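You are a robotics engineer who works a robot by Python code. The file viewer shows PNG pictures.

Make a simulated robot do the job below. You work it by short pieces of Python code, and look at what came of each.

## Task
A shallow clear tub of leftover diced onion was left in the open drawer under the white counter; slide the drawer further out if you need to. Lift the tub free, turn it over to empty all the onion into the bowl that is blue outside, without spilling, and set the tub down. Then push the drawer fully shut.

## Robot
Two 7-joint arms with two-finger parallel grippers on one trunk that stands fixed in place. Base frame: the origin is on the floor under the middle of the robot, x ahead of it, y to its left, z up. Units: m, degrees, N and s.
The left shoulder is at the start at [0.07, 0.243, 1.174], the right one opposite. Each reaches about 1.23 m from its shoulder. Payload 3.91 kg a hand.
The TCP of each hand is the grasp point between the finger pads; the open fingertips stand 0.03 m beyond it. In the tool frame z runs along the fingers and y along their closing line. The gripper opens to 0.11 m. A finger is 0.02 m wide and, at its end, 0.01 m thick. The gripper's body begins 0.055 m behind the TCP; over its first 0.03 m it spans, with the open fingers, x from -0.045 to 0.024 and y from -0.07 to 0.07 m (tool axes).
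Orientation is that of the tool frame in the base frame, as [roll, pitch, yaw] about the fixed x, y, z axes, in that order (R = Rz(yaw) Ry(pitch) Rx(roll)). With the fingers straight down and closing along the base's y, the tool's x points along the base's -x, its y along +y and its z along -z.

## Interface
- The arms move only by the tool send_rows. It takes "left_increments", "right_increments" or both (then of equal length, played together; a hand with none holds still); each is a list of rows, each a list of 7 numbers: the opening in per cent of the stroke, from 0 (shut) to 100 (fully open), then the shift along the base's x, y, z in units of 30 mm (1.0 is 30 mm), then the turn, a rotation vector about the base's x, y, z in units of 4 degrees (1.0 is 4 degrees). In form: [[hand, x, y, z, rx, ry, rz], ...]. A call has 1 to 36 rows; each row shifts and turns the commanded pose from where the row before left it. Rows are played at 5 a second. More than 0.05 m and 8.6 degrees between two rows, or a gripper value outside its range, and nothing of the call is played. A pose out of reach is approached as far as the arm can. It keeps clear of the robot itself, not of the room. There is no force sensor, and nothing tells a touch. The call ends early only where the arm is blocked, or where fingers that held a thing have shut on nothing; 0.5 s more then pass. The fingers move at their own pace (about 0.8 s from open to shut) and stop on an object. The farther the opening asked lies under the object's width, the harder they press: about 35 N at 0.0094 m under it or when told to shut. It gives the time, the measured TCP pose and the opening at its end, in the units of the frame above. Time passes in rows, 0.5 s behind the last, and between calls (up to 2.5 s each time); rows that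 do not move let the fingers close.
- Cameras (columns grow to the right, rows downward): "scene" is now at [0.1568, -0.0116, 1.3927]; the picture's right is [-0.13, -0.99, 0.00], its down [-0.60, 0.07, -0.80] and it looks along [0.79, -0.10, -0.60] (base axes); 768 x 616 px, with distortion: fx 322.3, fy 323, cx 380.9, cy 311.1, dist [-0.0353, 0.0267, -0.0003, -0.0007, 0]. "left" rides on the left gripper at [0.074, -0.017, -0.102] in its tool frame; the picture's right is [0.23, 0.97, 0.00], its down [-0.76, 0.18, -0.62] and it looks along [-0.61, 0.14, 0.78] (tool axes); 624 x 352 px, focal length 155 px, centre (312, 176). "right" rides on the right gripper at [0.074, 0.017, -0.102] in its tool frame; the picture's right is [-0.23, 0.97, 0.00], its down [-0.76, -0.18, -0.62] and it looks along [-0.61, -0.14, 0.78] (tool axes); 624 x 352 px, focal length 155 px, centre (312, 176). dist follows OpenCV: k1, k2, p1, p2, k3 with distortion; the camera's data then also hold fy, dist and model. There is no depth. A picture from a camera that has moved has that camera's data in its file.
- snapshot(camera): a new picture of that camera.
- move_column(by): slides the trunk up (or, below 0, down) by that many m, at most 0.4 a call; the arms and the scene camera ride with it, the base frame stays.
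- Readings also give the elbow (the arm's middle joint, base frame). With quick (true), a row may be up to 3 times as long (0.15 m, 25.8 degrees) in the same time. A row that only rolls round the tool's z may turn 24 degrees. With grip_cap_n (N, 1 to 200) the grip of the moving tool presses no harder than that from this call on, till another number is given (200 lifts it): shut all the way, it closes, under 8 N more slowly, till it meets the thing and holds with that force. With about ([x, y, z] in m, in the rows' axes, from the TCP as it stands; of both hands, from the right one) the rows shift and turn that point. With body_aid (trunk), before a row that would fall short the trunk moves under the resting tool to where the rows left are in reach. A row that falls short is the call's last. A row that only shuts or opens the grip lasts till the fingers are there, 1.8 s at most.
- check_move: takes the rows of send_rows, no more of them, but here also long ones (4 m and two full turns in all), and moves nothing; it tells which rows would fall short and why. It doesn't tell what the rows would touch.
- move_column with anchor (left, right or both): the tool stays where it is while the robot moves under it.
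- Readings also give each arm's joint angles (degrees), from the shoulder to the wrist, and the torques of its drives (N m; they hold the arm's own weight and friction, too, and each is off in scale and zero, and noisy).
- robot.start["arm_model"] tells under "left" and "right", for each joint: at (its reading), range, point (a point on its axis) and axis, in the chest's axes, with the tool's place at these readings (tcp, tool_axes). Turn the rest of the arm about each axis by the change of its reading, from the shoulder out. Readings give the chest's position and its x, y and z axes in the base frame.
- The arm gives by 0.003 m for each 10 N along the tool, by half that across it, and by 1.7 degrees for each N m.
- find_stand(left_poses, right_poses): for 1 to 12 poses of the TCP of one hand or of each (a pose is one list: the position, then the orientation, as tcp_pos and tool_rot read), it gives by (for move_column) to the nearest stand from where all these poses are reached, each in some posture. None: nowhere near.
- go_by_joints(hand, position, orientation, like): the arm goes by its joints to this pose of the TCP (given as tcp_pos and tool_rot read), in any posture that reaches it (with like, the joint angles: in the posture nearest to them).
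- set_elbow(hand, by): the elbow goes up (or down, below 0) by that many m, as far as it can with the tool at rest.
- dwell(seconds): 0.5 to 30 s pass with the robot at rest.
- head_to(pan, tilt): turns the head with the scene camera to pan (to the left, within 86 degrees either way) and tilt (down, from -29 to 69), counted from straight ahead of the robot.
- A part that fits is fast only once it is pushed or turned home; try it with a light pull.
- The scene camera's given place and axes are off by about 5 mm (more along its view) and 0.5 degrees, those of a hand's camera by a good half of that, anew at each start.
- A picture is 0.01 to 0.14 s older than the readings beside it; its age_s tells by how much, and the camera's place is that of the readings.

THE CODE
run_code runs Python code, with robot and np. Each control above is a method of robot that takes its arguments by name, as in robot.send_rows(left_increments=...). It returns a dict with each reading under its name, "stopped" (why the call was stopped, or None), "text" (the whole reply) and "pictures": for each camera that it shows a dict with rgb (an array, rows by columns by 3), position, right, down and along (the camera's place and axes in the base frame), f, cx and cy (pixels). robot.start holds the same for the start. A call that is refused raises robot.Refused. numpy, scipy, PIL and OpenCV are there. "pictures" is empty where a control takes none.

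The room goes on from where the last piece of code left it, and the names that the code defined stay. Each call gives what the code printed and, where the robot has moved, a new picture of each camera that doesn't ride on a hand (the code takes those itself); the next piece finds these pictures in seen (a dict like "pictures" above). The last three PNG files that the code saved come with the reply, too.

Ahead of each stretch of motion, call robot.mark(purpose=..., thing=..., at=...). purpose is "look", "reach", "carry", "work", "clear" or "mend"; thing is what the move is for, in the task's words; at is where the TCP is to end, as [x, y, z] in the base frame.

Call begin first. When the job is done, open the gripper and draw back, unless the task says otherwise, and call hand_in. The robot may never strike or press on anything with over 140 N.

Request:
begin()

```text
The code runs in /workdir/runs/start0.
clock: 0.0
left_tcp_pos: [0.8685, 0.281, 1.2928]
left_tool_rot: [-180.0, 0.0, 180.0]
left_width: 0.1104
left_joint angles: [103.2, 39.6, -75.3, 79.6, -84.0, 114.0, -137.4]
left_joint torques: [45.71, -2.67, 19.24, -3.08, -0.22, 0.4, -0.36]
left_elbow: [0.4969, 0.5576, 1.2847]
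right_tcp_pos: [0.8087, -0.4267, 1.2765]
right_tool_rot: [-180.0, 0.0, 179.9]
right_width: 0.1099
right_joint angles: [101.4, 53.9, -73.6, 87.3, -84.2, 115.4, -144.4]
right_joint torques: [53.65, -4.56, 15.46, -0.34, -0.32, -0.38, -0.32]
right_elbow: [0.407, -0.6609, 1.254]
trunk travel left (down, up): [-0.619, 0.321]
chest position: [0.0122, 0.0004, 1.1724]
chest axes: [[0.9999, -0.0002, -0.0103], [0.0002, 1.0, -0.0001], [0.0103, 0.0001, 0.9999]]
head pan, tilt: [-7.2, 36.4]
at 0 s; pictures: scene
```

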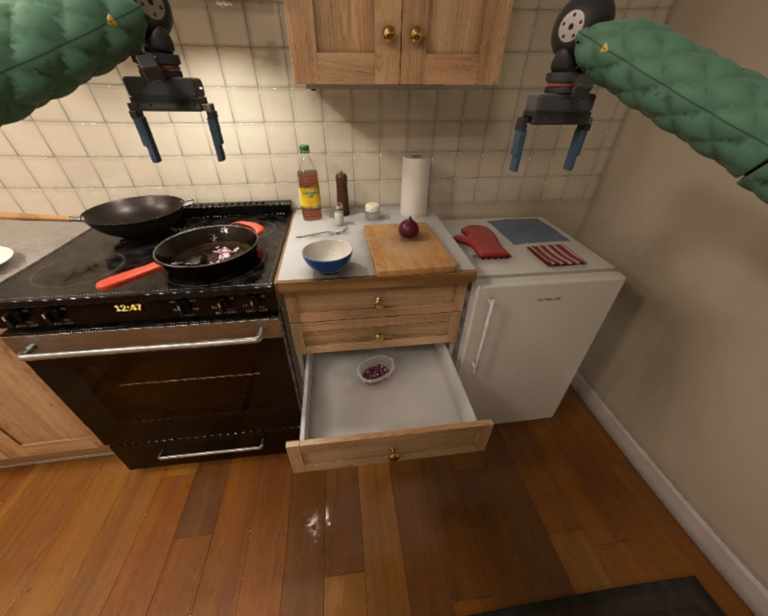

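```python
from PIL import Image
import cv2, json
print(robot.start.keys())
print(robot.start['text'])
print(robot.start['arm_model'])
P={}
for c in ['scene','left','right']:
    r=robot.snapshot(camera=c)
    p=r['pictures'][c]; P[c]=p
    print(c,{k:v for k,v in p.items() if k!='rgb'})
im=Image.fromarray(P['scene']['rgb'])
im.crop((250,130,530,490)).resize((1120,1440),Image.LANCZOS).save('a.png')
Image.fromarray(P['left']['rgb']).resize((1248,704),Image.LANCZOS).save('b.png')
Image.fromarray(P['right']['rgb']).resize((1248,704),Image.LANCZOS).save('c.png')
```

```text
dict_keys(['stopped', 'text', 'clock', 'left_tcp_pos', 'left_tool_rot', 'left_width', 'left_joint angles', 'left_joint torques', 'left_elbow', 'right_tcp_pos', 'right_tool_rot', 'right_width', 'right_joint angles', 'right_joint torques', 'right_elbow', 'trunk travel left (down, up)', 'chest position', 'chest axes', 'head pan, tilt', 'pictures', 'arm_model'])
clock: 0.0
left_tcp_pos: [0.8685, 0.281, 1.2928]
left_tool_rot: [-180.0, 0.0, 180.0]
left_width: 0.1104
left_joint angles: [103.2, 39.6, -75.3, 79.6, -84.0, 114.0, -137.4]
left_joint torques: [45.71, -2.67, 19.24, -3.08, -0.22, 0.4, -0.36]
left_elbow: [0.4969, 0.5576, 1.2847]
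right_tcp_pos: [0.8087, -0.4267, 1.2765]
right_tool_rot: [-180.0, 0.0, 179.9]
right_width: 0.1099
right_joint angles: [101.4, 53.9, -73.6, 87.3, -84.2, 115.4, -144.4]
right_joint torques: [53.65, -4.56, 15.46, -0.34, -0.32, -0.38, -0.32]
right_elbow: [0.407, -0.6609, 1.254]
trunk travel left (down, up): [-0.619, 0.321]
chest position: [0.0122, 0.0004, 1.1724]
chest axes: [[0.9999, -0.0002, -0.0103], [0.0002, 1.0, -0.0001], [0.0103, 0.0001, 0.9999]]
head pan, tilt: [-7.2, 36.4]
{'left': {'at': [103.19, 39.63, -75.31, 79.61, -83.95, 114.02, -137.44], 'range': [[-66.0, 170.0], [-23.0, 147.0], [-147.0, 147.0], [2.0, 144.0], [-164.0, 164.0], [-115.0, 115.0], [-172.0, 172.0]], 'point': [[0.0579, 0.1557, 0.0012], [0.0579, 0.2423, 0.0012], [0.1792, 0.3458, 0.031], [0.4824, 0.5596, 0.1151], [0.6123, 0.4892, 0.1862], [0.838, 0.2795, 0.3287], [0.8391, 0.2795, 0.2738]], 'axis': [[0.0, -1.0, -0.0001], [-0.2382, -0.0001, 0.9712], [-0.748, -0.6378, -0.1836], [0.3875, -0.1952, -0.901], [-0.6648, 0.6178, -0.4198], [0.6759, 0.7369, 0.0141], [-0.0199, -0.0009, 0.9998]], 'slides': [False, False, False, False, False, False, False], 'tcp': [0.8418, 0.2796, 0.1388], 'tool_axes': [[-0.9998, -0.0005, -0.0199], [-0.0005, 1.0, 0.0009], [0.0199, 0.0009, -0.9998]]}, 'right': {'at': [101.45, 53.91, -73.58, 87.27, -84.24, 115.44, -144.37], 'range': [[-66.0, 170.0], [-23.0, 147.0], [-147.0, 147.0], [2.0, 144.0], [-164.0, 164.0], [-115.0, 115.0], [-172.0, 172.0]], 'point': [[0.0579, -0.156, 0.0012], [0.0579, -0.2427, 0.0012], [0.1514, -0.3738, 0.0211], [0.3954, -0.6587, 0.0838], [0.5315, -0.6057, 0.1584], [0.7778, -0.4272, 0.309], [0.7789, -0.4272, 0.254]], 'axis': [[0.0, -1.0, -0.0001], [0.2086, 0.0001, -0.978], [0.5761, -0.8081, 0.1227], [-0.4235, -0.1667, 0.8904], [0.7258, 0.5258, 0.4436], [-0.5819,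 0.8132, -0.0119], [0.0196, -0.0005, -0.9998]], 'slides': [False, False, False, False, False, False, False], 'tcp': [0.7816, -0.4273, 0.1191], 'tool_axes': [[-0.9998, 0.0007, -0.0196], [0.0007, 1.0, -0.0005], [0.0196, -0.0005, -0.9998]]}}
scene {'position': array([ 0.1568, -0.0116,  1.3927]), 'right': array([-0.1261, -0.992 ,  0.0014]), 'down': array([-0.5973,  0.0748, -0.7985]), 'along': array([ 0.792 , -0.1015, -0.602 ]), 'f': 322.3, 'cx': 380.9, 'cy': 311.1, 'fy': 323.0, 'dist': array([-0.0353,  0.0267, -0.0003, -0.0007,  0.    ]), 'model': 'radial', 'age_s': 0.02}
left {'position': array([0.7937, 0.2644, 1.3962]), 'right': array([-0.2267,  0.974 ,  0.0012]), 'down': array([0.763 , 0.1768, 0.6217]), 'along': array([ 0.6053,  0.1418, -0.7833]), 'f': 155.3, 'cx': 312.0, 'cy': 176.0, 'age_s': 0.022}
right {'position': array([ 0.7333, -0.4088,  1.3774]), 'right': array([2.286e-01, 9.735e-01, 3.000e-04]), 'down': array([ 0.7616, -0.179 ,  0.6228]), 'along': array([ 0.6063, -0.1421, -0.7824]), 'f': 155.3, 'cx': 312.0, 'cy': 176.0, 'age_s': 0.039}
at 0 s; pictures: a.png, b.png, c.png
```

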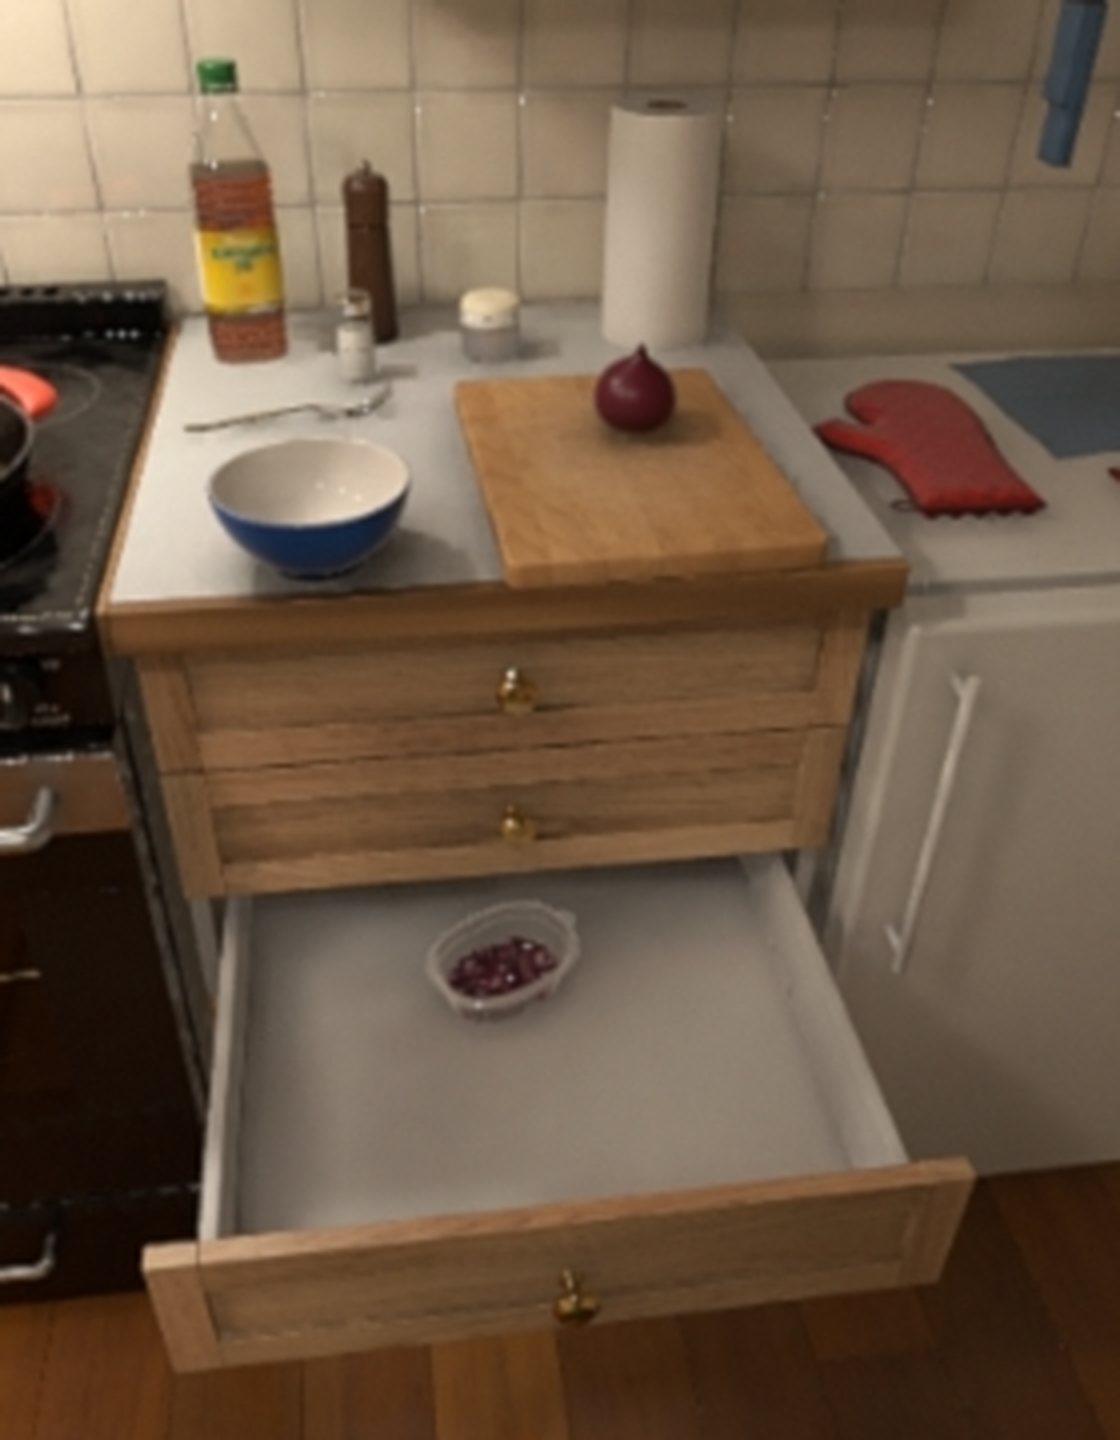

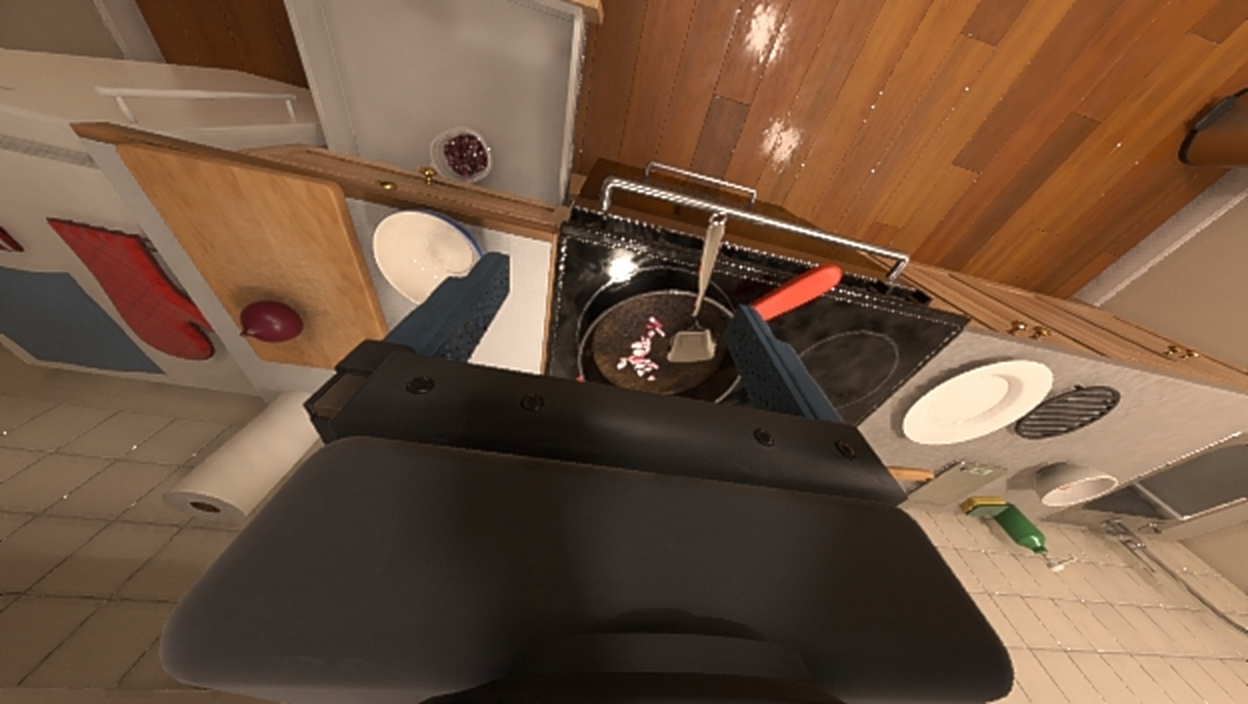

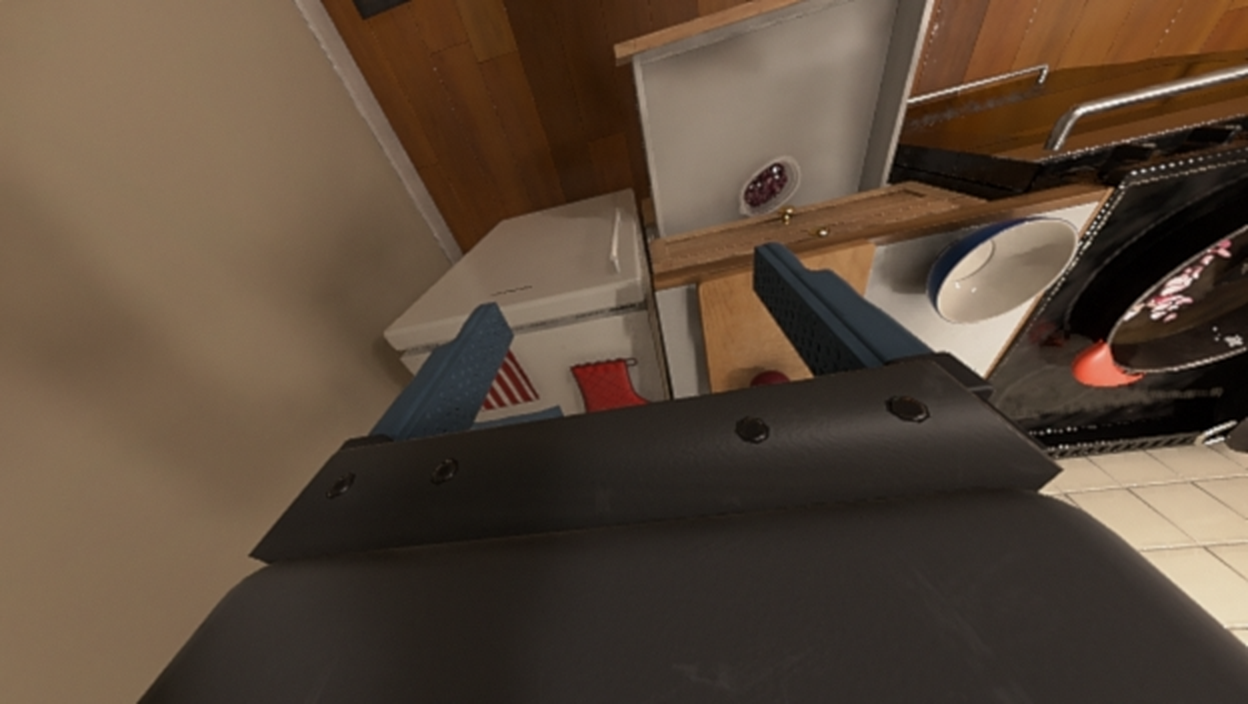

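```python
from scipy.spatial.transform import Rotation as Rot
from PIL import ImageDraw
def ray(p,u,v):
    if 'dist' in p:
        K=np.array([[p['f'],0,p['cx']],[0,p['fy'],p['cy']],[0,0,1]])
        x,y=cv2.undistortPoints(np.array([[[u,v]]],float),K,np.array(p['dist']))[0,0]
    else:
        x=(u-p['cx'])/p['f']; y=(v-p['cy'])/p['f']
    d=x*np.array(p['right'])+y*np.array(p['down'])+np.array(p['along'])
    return np.array(p['position']),d/np.linalg.norm(d)
def proj(p,X):
    X=np.atleast_2d(X)-p['position']
    c=np.stack([X@p['right'],X@p['down'],X@p['along']],1)
    if 'dist' in p:
        K=np.array([[p['f'],0,p['cx']],[0,p['fy'],p['cy']],[0,0,1]])
        return cv2.projectPoints(c,np.zeros(3),np.zeros(3),K,np.array(p['dist']))[0][:,0]
    return np.stack([p['cx']+p['f']*c[:,0]/c[:,2],p['cy']+p['f']*c[:,1]/c[:,2]],1)
def tri(obs):
    A=np.zeros((3,3));b=np.zeros(3);rs=[]
    for p,u,v in obs:
        o,d=ray(p,u,v);M=np.eye(3)-np.outer(d,d);A+=M;b+=M@o;rs.append((o,M))
    X=np.linalg.solve(A,b)
    return X.round(4),[round(float(np.linalg.norm(M@(X-o))),4) for o,M in rs]
def onz(p,u,v,z):
    o,d=ray(p,u,v);return (o+d*(z-o[2])/d[2]).round(4)
def crop(p,box,s,name=None,pts=None,grid=10,gain=1.0):
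    im=Image.fromarray(np.clip(p['rgb'].astype(float)*gain,0,255).astype(np.uint8)).crop(box).resize(((box[2]-box[0])*s,(box[3]-box[1])*s),Image.BICUBIC)
    d=ImageDraw.Draw(im)
    for u in range((box[0]//grid+1)*grid,box[2],grid):
        x=(u-box[0]+.5)*s; d.line([x,0,x,8],fill=(255,255,0)); d.text((x+2,8),str(u),fill=(255,255,0))
    for v in range((box[1]//grid+1)*grid,box[3],grid):
        y=(v-box[1]+.5)*s; d.line([0,y,8,y],fill=(255,255,0)); d.text((10,y-5),str(v),fill=(255,255,0))
    if pts is not None:
        for u,v in proj(p,pts):
            x=(u-box[0]+.5)*s;y=(v-box[1]+.5)*s; d.ellipse([x-1.5,y-1.5,x+1.5,y+1.5],fill=(0,255,0))
    if name: im.save(name)
    return im
def avg(c,n=6):
    ps=[robot.snapshot(camera=c)['pictures'][c] for i in range(n)]
    p=dict(ps[-1]); p['rgb']=np.mean([q['rgb'].astype(float) for q in ps],0).round().astype(np.uint8); return p
P={c:avg(c) for c in ['scene','left','right']}
P0=P
crop(P['scene'],(340,320,420,400),12,'a.png',gain=1.3)
crop(P['left'],(180,45,270,115),12,'b.png',gain=1.2)
crop(P['right'],(350,60,440,130),12,'c.png',gain=1.4)
```

```text
at 0 s; pictures: a.png, b.png, c.png
```

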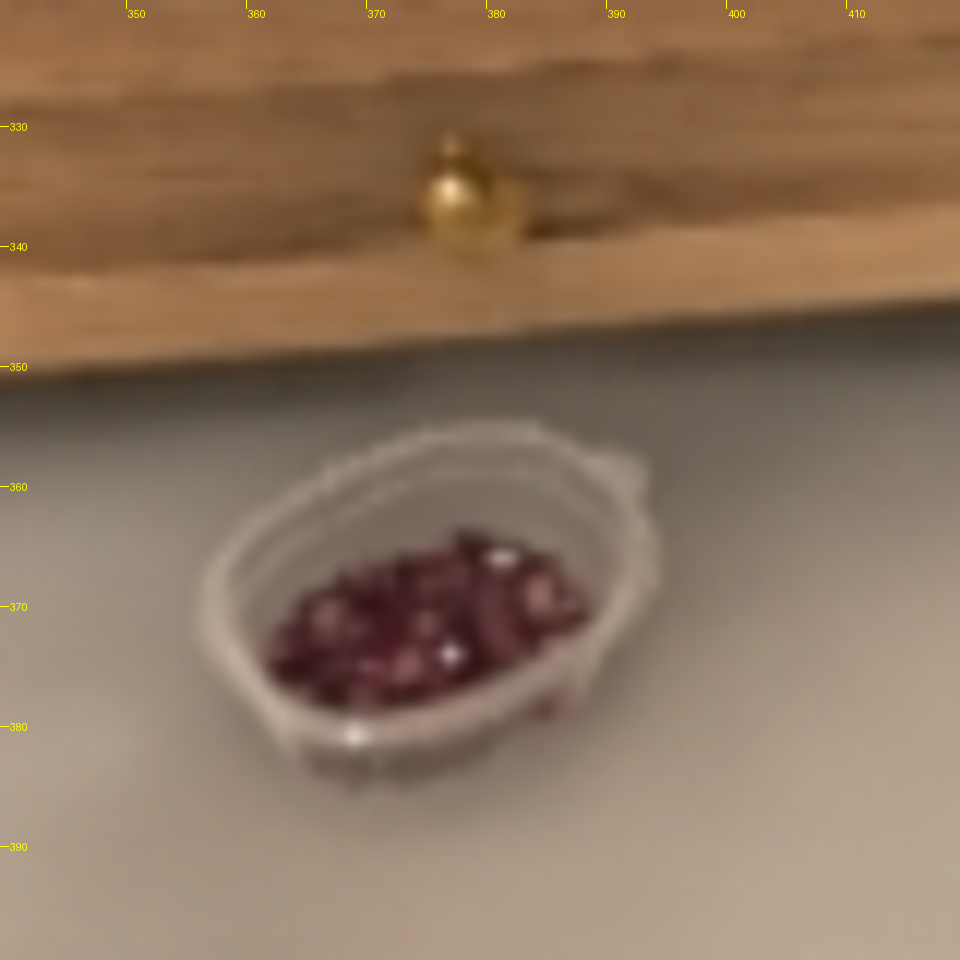

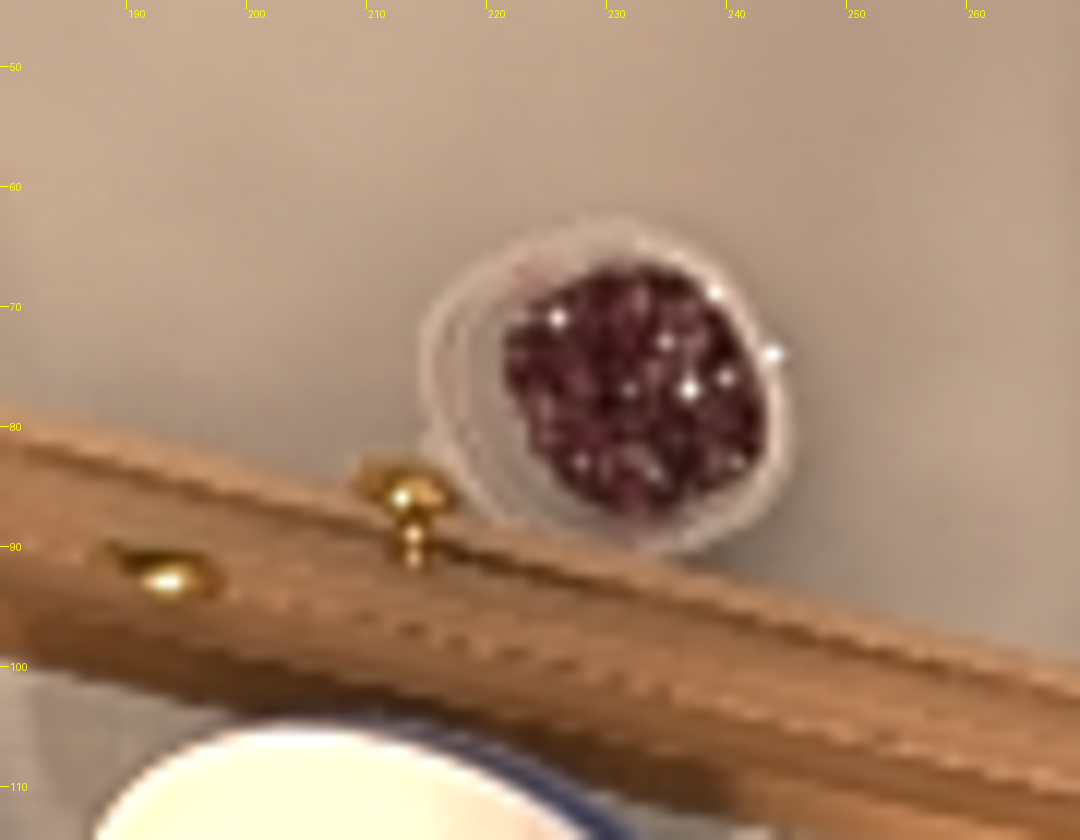

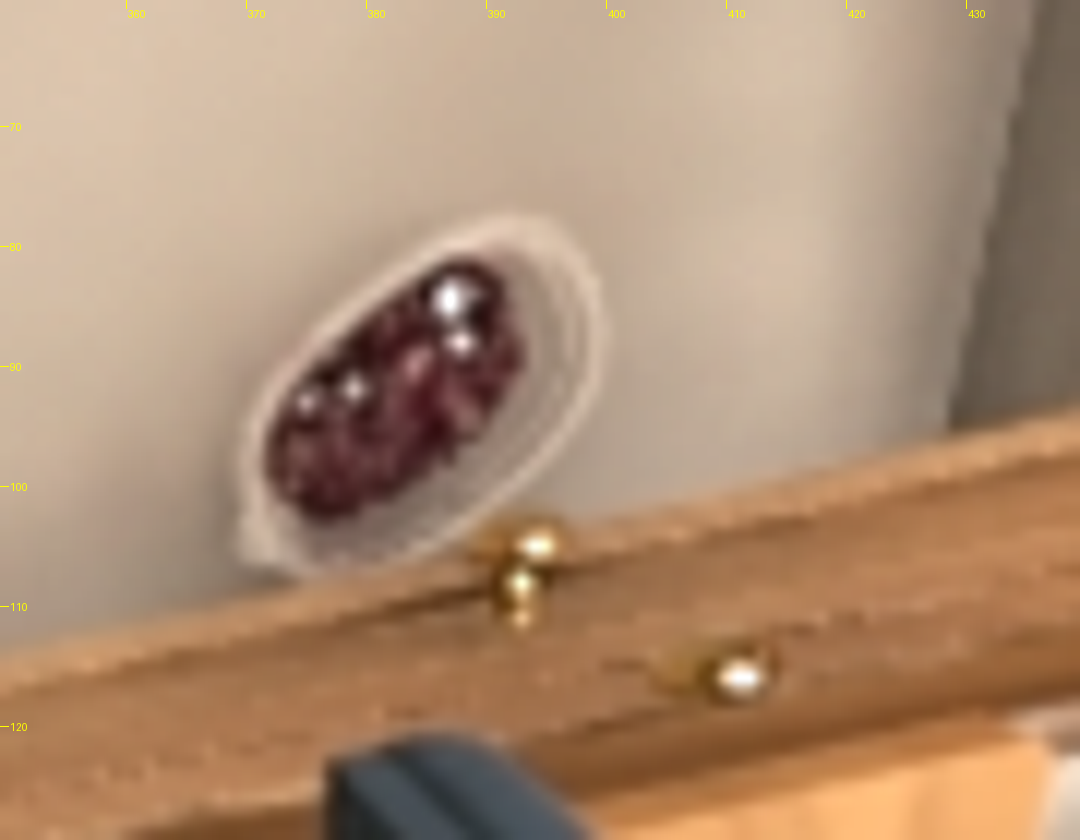

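```python
S,L,Rr=P['scene'],P['left'],P['right']
print('knob2',tri([(S,378.7,336.5),(L,213,85.3),(Rr,392.5,104.7)]))
print('knob1',tri([(S,378.7,303),(L,193,92),(Rr,409.3,115.7)]))
print('tab',tri([(S,392.5,358),(L,215,82),(Rr,370,105.5)]))
print('tub c',tri([(S,375,368),(L,230,76.8),(Rr,384.5,93)]))
crop(S,(265,200,505,360),5,'a.png',grid=20)
crop(L,(20,0,320,200),5,'b.png',grid=20)
crop(Rr,(290,0,590,200),5,'c.png',grid=20,gain=1.3)
```

```text
knob2 (array([ 0.9876, -0.1099,  0.6552]), [0.0023, 0.0029, 0.0019])
knob1 (array([ 0.9881, -0.1085,  0.798 ]), [0.004, 0.0013, 0.0036])
tab (array([ 1.0092, -0.1662,  0.5216]), [0.002, 0.0017, 0.002])
tub c (array([ 0.9692, -0.095 ,  0.5184]), [0.0013, 0.0017, 0.0005])
at 0 s; pictures: a.png, b.png, c.png
```

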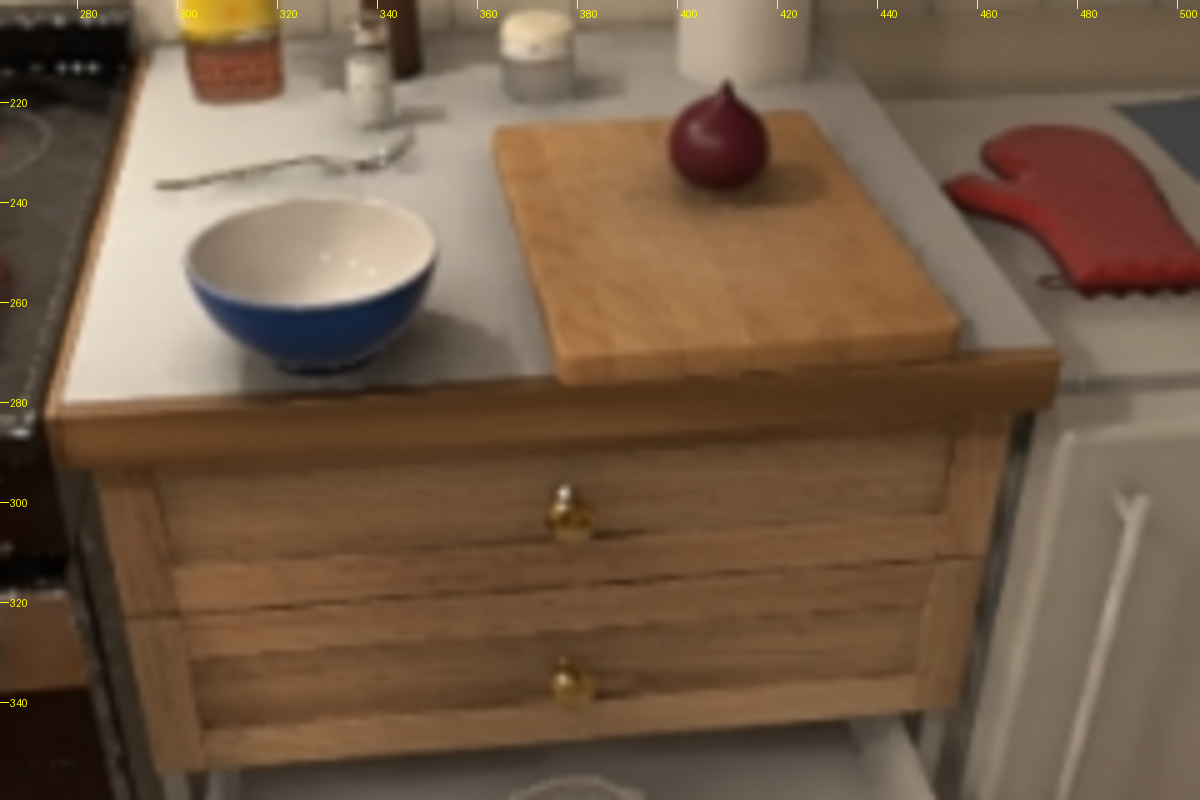

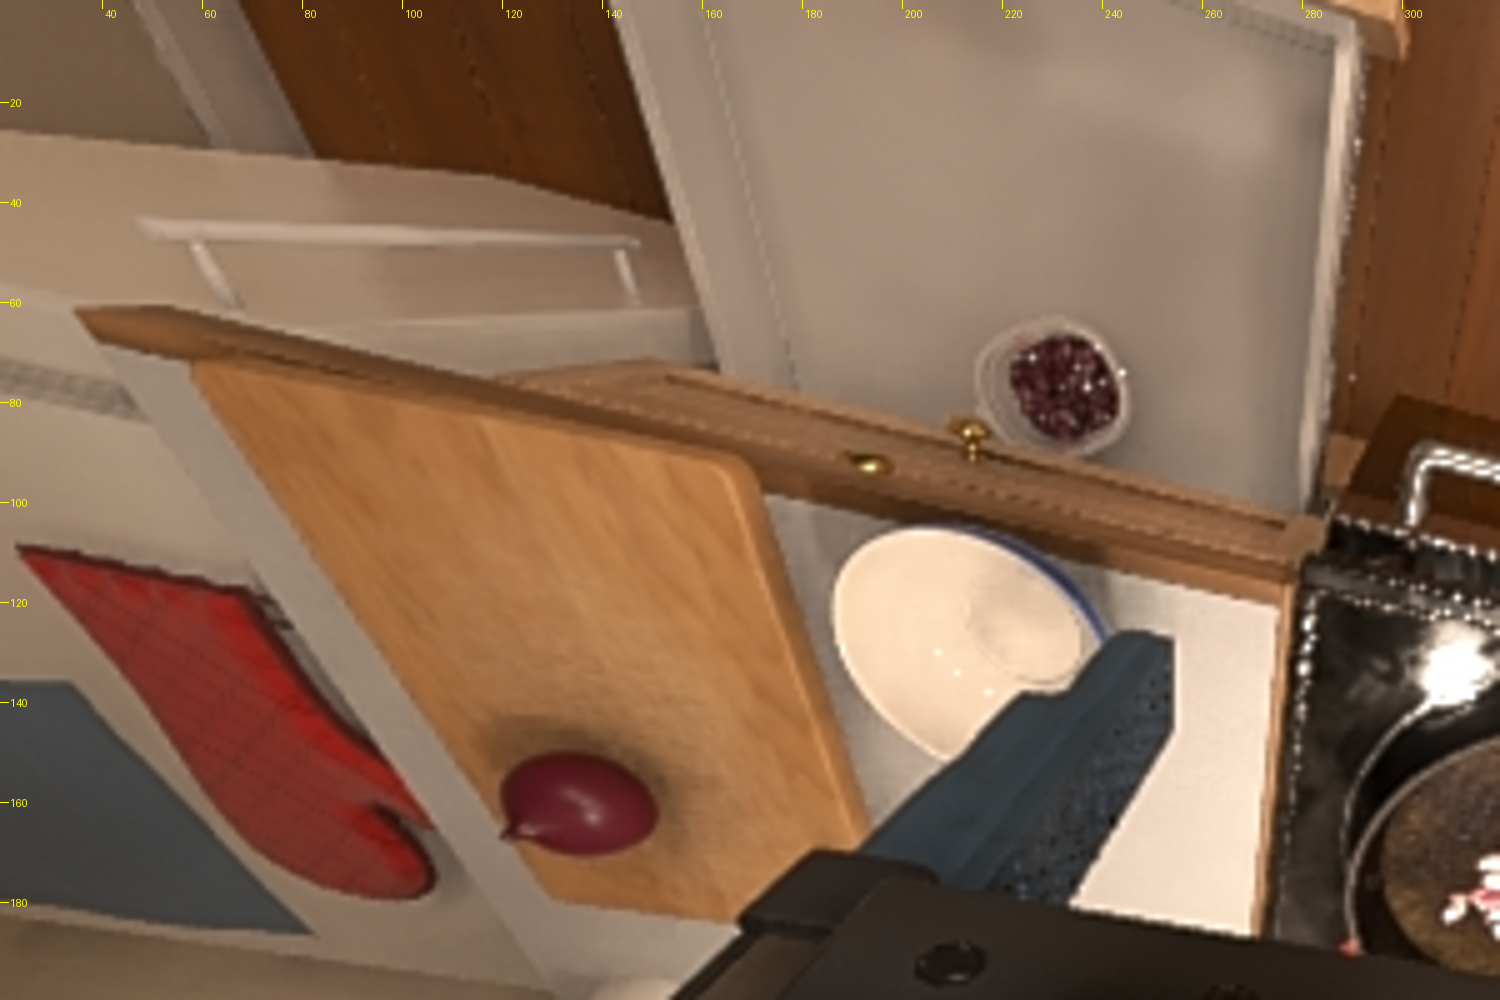

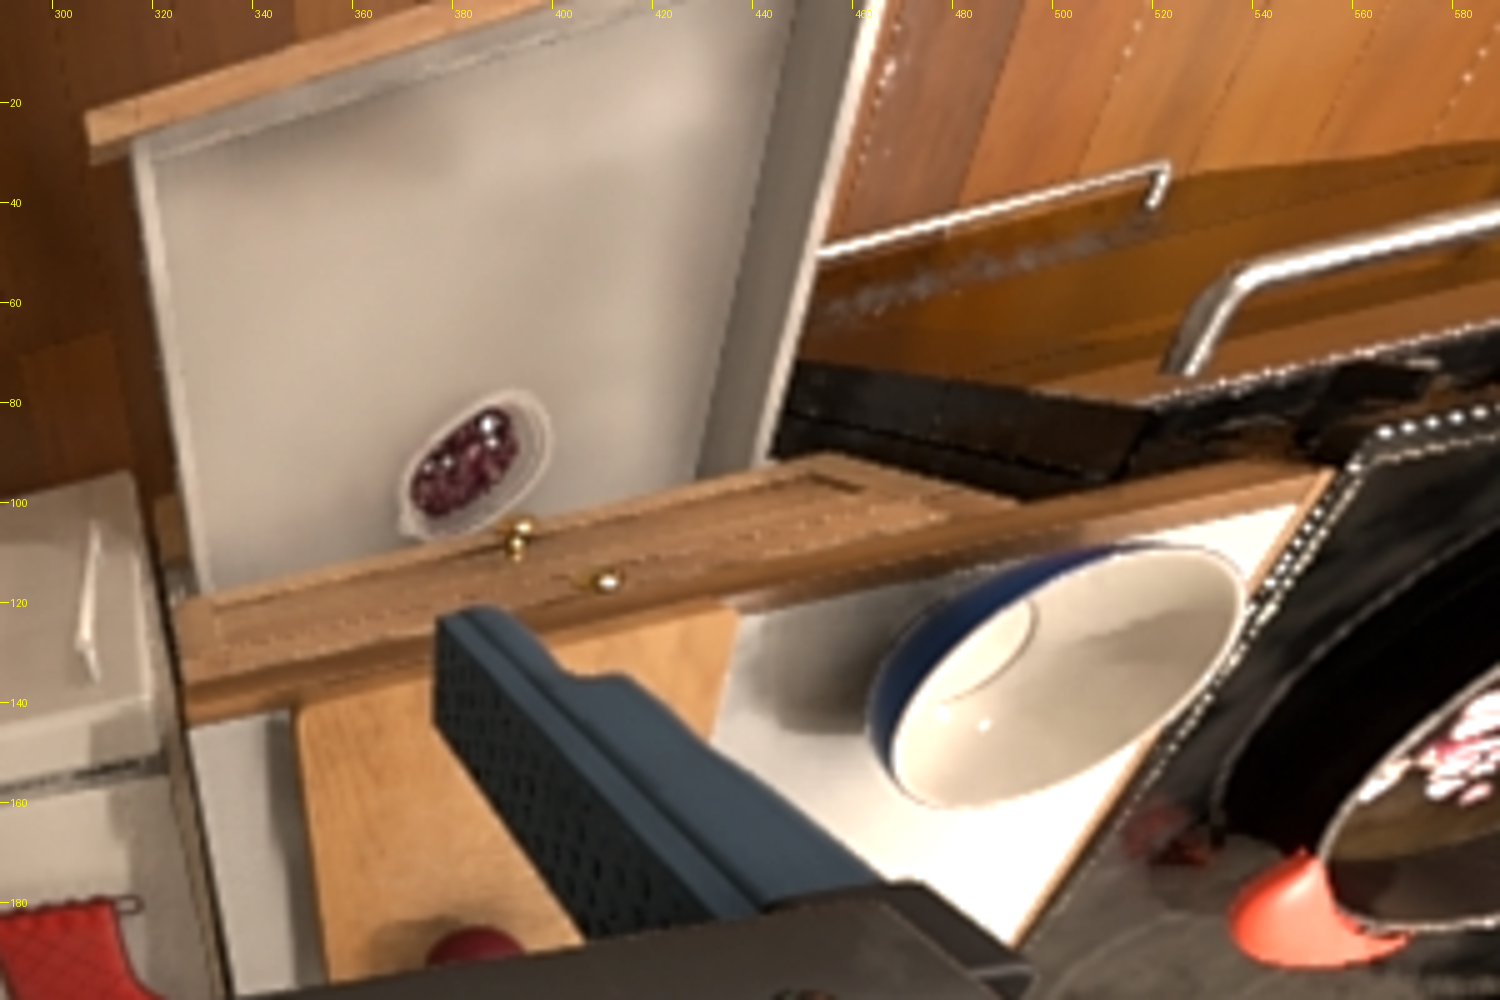

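```python
def px(box,s): return lambda x,y:(box[0]+x/s-.5,box[1]+y/s-.5)
s=px((265,200),5); l=px((20,0),5); r=px((290,0),5)
def T(a=None,b=None,c=None):
    o=[]
    if a:o.append((S,*s(*a)))
    if b:o.append((L,*l(*b)))
    if c:o.append((Rr,*r(*c)))
    return tri(o)
print('white FL',T((63,403),(1276,605),(1297,503)))
print('white FR',T((1047,347),(101,344),(190,728)))
print('edge FR',T((1059,358),(76,311),(186,700)))
print('board FL top',T((560,360),(738,462),(738,603)))
print('board FR top',T((957,322),(192,365),(298,706)))
print('board BR top',T((808,113),(550,898)))
print('onion tip',T((727,82),(501,837)))
print('onion c',T((719,143),(580,804)))
print('dr2 BL',T((160,773),(1325,520),(828,452)))
print('dr2 BR',T((955,707),(655,360),(176,603)))
# bowl rim fit
from scipy.optimize import least_squares
bs=[s(*q) for q in [(186,262),(210,222),(260,203),(320,197),(380,201),(420,218),(438,247),(420,277),(370,299),(300,307),(240,302),(200,284)]]
bl=[l(*q) for q in [(833,610),(850,555),(880,534),(920,526),(980,538),(1040,575),(1085,622),(850,672),(890,722),(940,758)]]
br=[r(*q) for q in [(890,770),(910,700),(970,633),(1050,578),(1120,552),(1180,545),(1230,560),(1247,600),(1220,670),(1150,740),(1050,790),(960,809),(910,798)]]
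def res(x):
    o=[]
    for p,pts in [(S,bs),(L,bl),(Rr,br)]:
        for u,v in pts:
            oo,d=ray(p,u,v);X=oo+d*(x[2]-oo[2])/d[2]
            o.append(np.hypot(X[0]-x[0],X[1]-x[1])-x[3])
    return o
f=least_squares(res,[1.07,.05,.97,.08]);print('bowl',f.x,np.round(f.fun,3))
s2=px((340,320),12);l2=px((180,45),12);r2=px((350,60),12)
ts=[s2(*q) for q in [(197,610),(215,555),(260,505),(340,460),(420,430),(490,420),(550,428),(657,550),(645,600),(590,660),(500,712),(420,742),(350,750),(290,735),(240,690),(208,650)]]
tl=[l2(*q) for q in [(418,360),(440,295),(500,250),(560,222),(610,215),(670,237),(730,290),(775,360),(793,430),(780,495),(720,540),(660,556),(480,505),(430,425)]]
tr=[r2(*q) for q in [(238,470),(255,400),(310,335),(400,265),(470,222),(525,212),(575,240),(605,310),(590,400),(530,480),(450,540),(380,572),(320,578)]]
def sup(x,X):
    c,sn=np.cos(x[5]),np.sin(x[5]);d=X[:2]-x[:2];a=c*d[0]+sn*d[1];b=-sn*d[0]+c*d[1]
    return ((abs(a/x[3])**x[6]+abs(b/x[4])**x[6])**(1/x[6])-1)*np.hypot(a,b)
def res2(x):
    o=[]
    for p,pts in [(S,ts),(L,tl),(Rr,tr)]:
        for u,v in pts:
            oo,d=ray(p,u,v);X=oo+d*(x[2]-oo[2])/d[2];o.append(sup(x,X))
    return o
f=least_squares(res2,[.97,-.095,.52,.07,.055,-1.0,2.5]);print('tub',f.x,np.degrees(f.x[5]),np.round(f.fun,3))
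for p,pts in [(S,ts),(L,tl),(Rr,tr)]:
    Xs=[onz(p,u,v,f.x[2]) for u,v in pts]
    g=least_squares(lambda y:[sup(np.r_[y[:2],0,y[2:]],X) for X in Xs],np.r_[f.x[:2],f.x[3:]]);print(g.x.round(4),np.degrees(g.x[4]))
crop(S,(275,335,505,485),6,'a.png',grid=20,gain=1.3)
```

```text
white FL (array([0.9774, 0.1886, 0.9152]), [0.0083, 0.0021, 0.0068])
white FR (array([ 0.9837, -0.4117,  0.9034]), [0.0059, 0.0047, 0.0021])
edge FR (array([ 0.9664, -0.4114,  0.9042]), [0.0043, 0.0057, 0.0042])
board FL top (array([ 0.9619, -0.0977,  0.9275]), [0.0047, 0.0013, 0.004])
board FR top (array([ 0.9734, -0.3441,  0.928 ]), [0.0022, 0.0032, 0.0026])
board BR top (array([ 1.3328, -0.3417,  0.9209]), [0.0056, 0.0056])
onion tip (array([ 1.1929, -0.2445,  1.0013]), [0.0049, 0.0049])
onion c (array([ 1.1995, -0.2424,  0.9544]), [0.0038, 0.0038])
dr2 BL (array([1.0075, 0.1817, 0.5905]), [0.0052, 0.0038, 0.0045])
dr2 BR (array([ 1.0144, -0.4071,  0.5759]), [0.0026, 0.0035, 0.0017])
bowl [1.02508733 0.04422608 0.97792274 0.07515674] [-0.011 -0.015 -0.016 -0.015 -0.006  0.     0.008  0.013  0.012  0.006
  0.002 -0.005  0.002  0.001 -0.001 -0.002 -0.004 -0.008 -0.008  0.004
  0.004  0.003 -0.003 -0.009 -0.01  -0.006 -0.004 -0.001  0.005  0.01
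  0.016  0.019  0.012  0.006  0.001]
tub [ 0.97343752 -0.0958167   0.51582182  0.07382464  0.0564229  -1.0748145
  2.40426696] -61.58233463868702 [-0.001 -0.001  0.    -0.    -0.001 -0.    -0.    -0.002 -0.     0.001
  0.002  0.003  0.003  0.002 -0.001 -0.001  0.001 -0.002 -0.003 -0.001
 -0.001 -0.004 -0.006 -0.004 -0.002  0.001  0.001 -0.001  0.003  0.003
 -0.002  0.001 -0.001 -0.002  0.001  0.003  0.003  0.002  0.002  0.002
  0.001 -0.002 -0.003]
[ 0.9722 -0.0956  0.0726  0.0568 -1.0266  2.4654] -58.8177386337041
[ 0.9767 -0.0979  0.0724  0.0558 -1.0514  2.5611] -60.24034228861898
[ 0.9722 -0.0931  0.0732  0.0562 -1.1211  2.5415] -64.23541713174784
at 0 s; pictures: a.png
```

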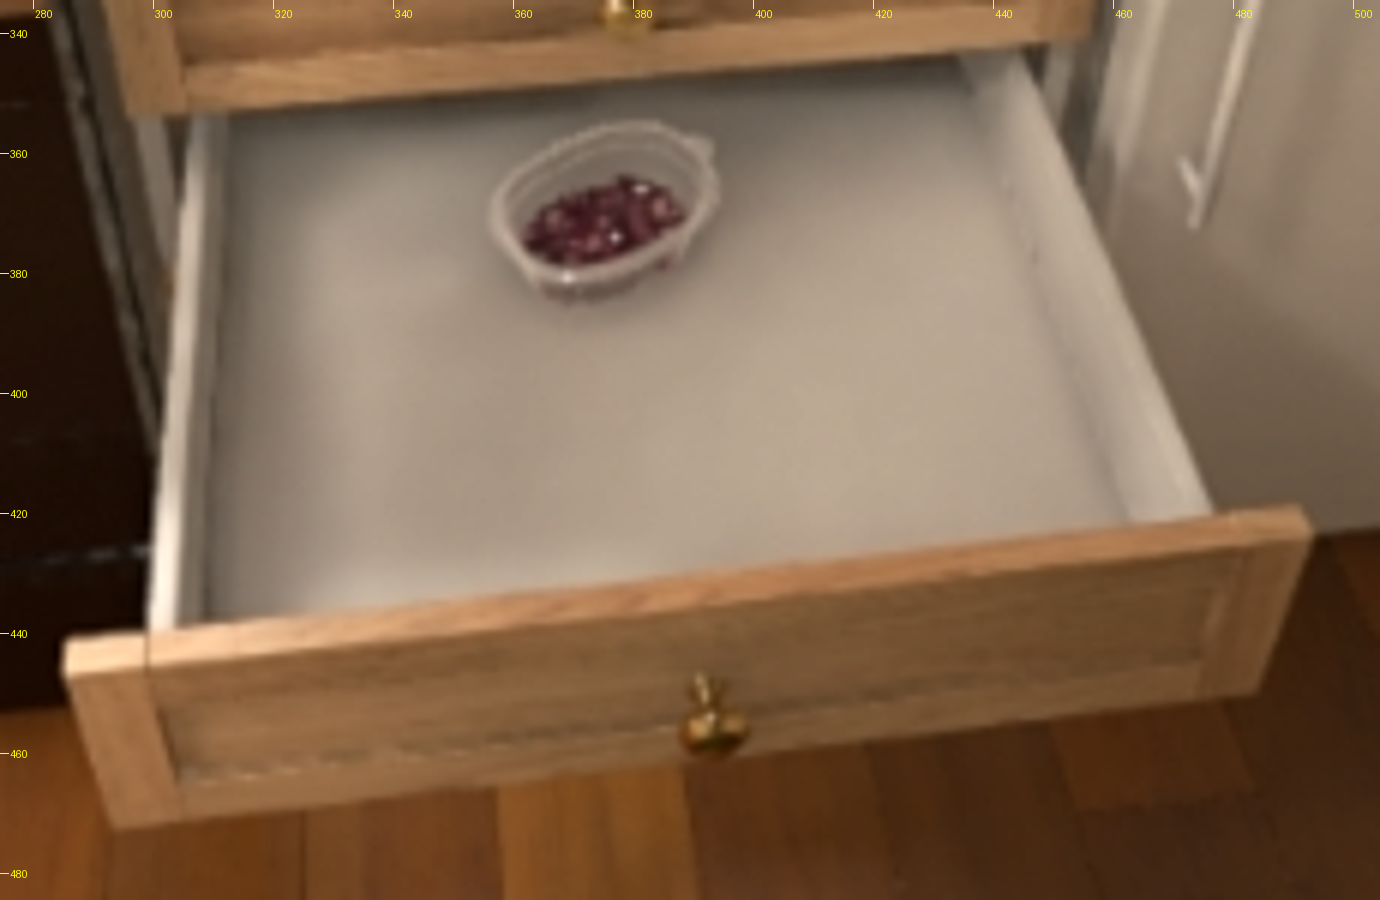

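```python
crop(L,(190,110,440,240),6,'a.png',grid=20,gain=1.8)
crop(Rr,(160,110,470,260),5,'b.png',grid=20,gain=2.2)
crop(S,(480,0,640,185),6,'c.png',grid=20,gain=1.8)
```

```text
at 0 s; pictures: a.png, b.png, c.png
```

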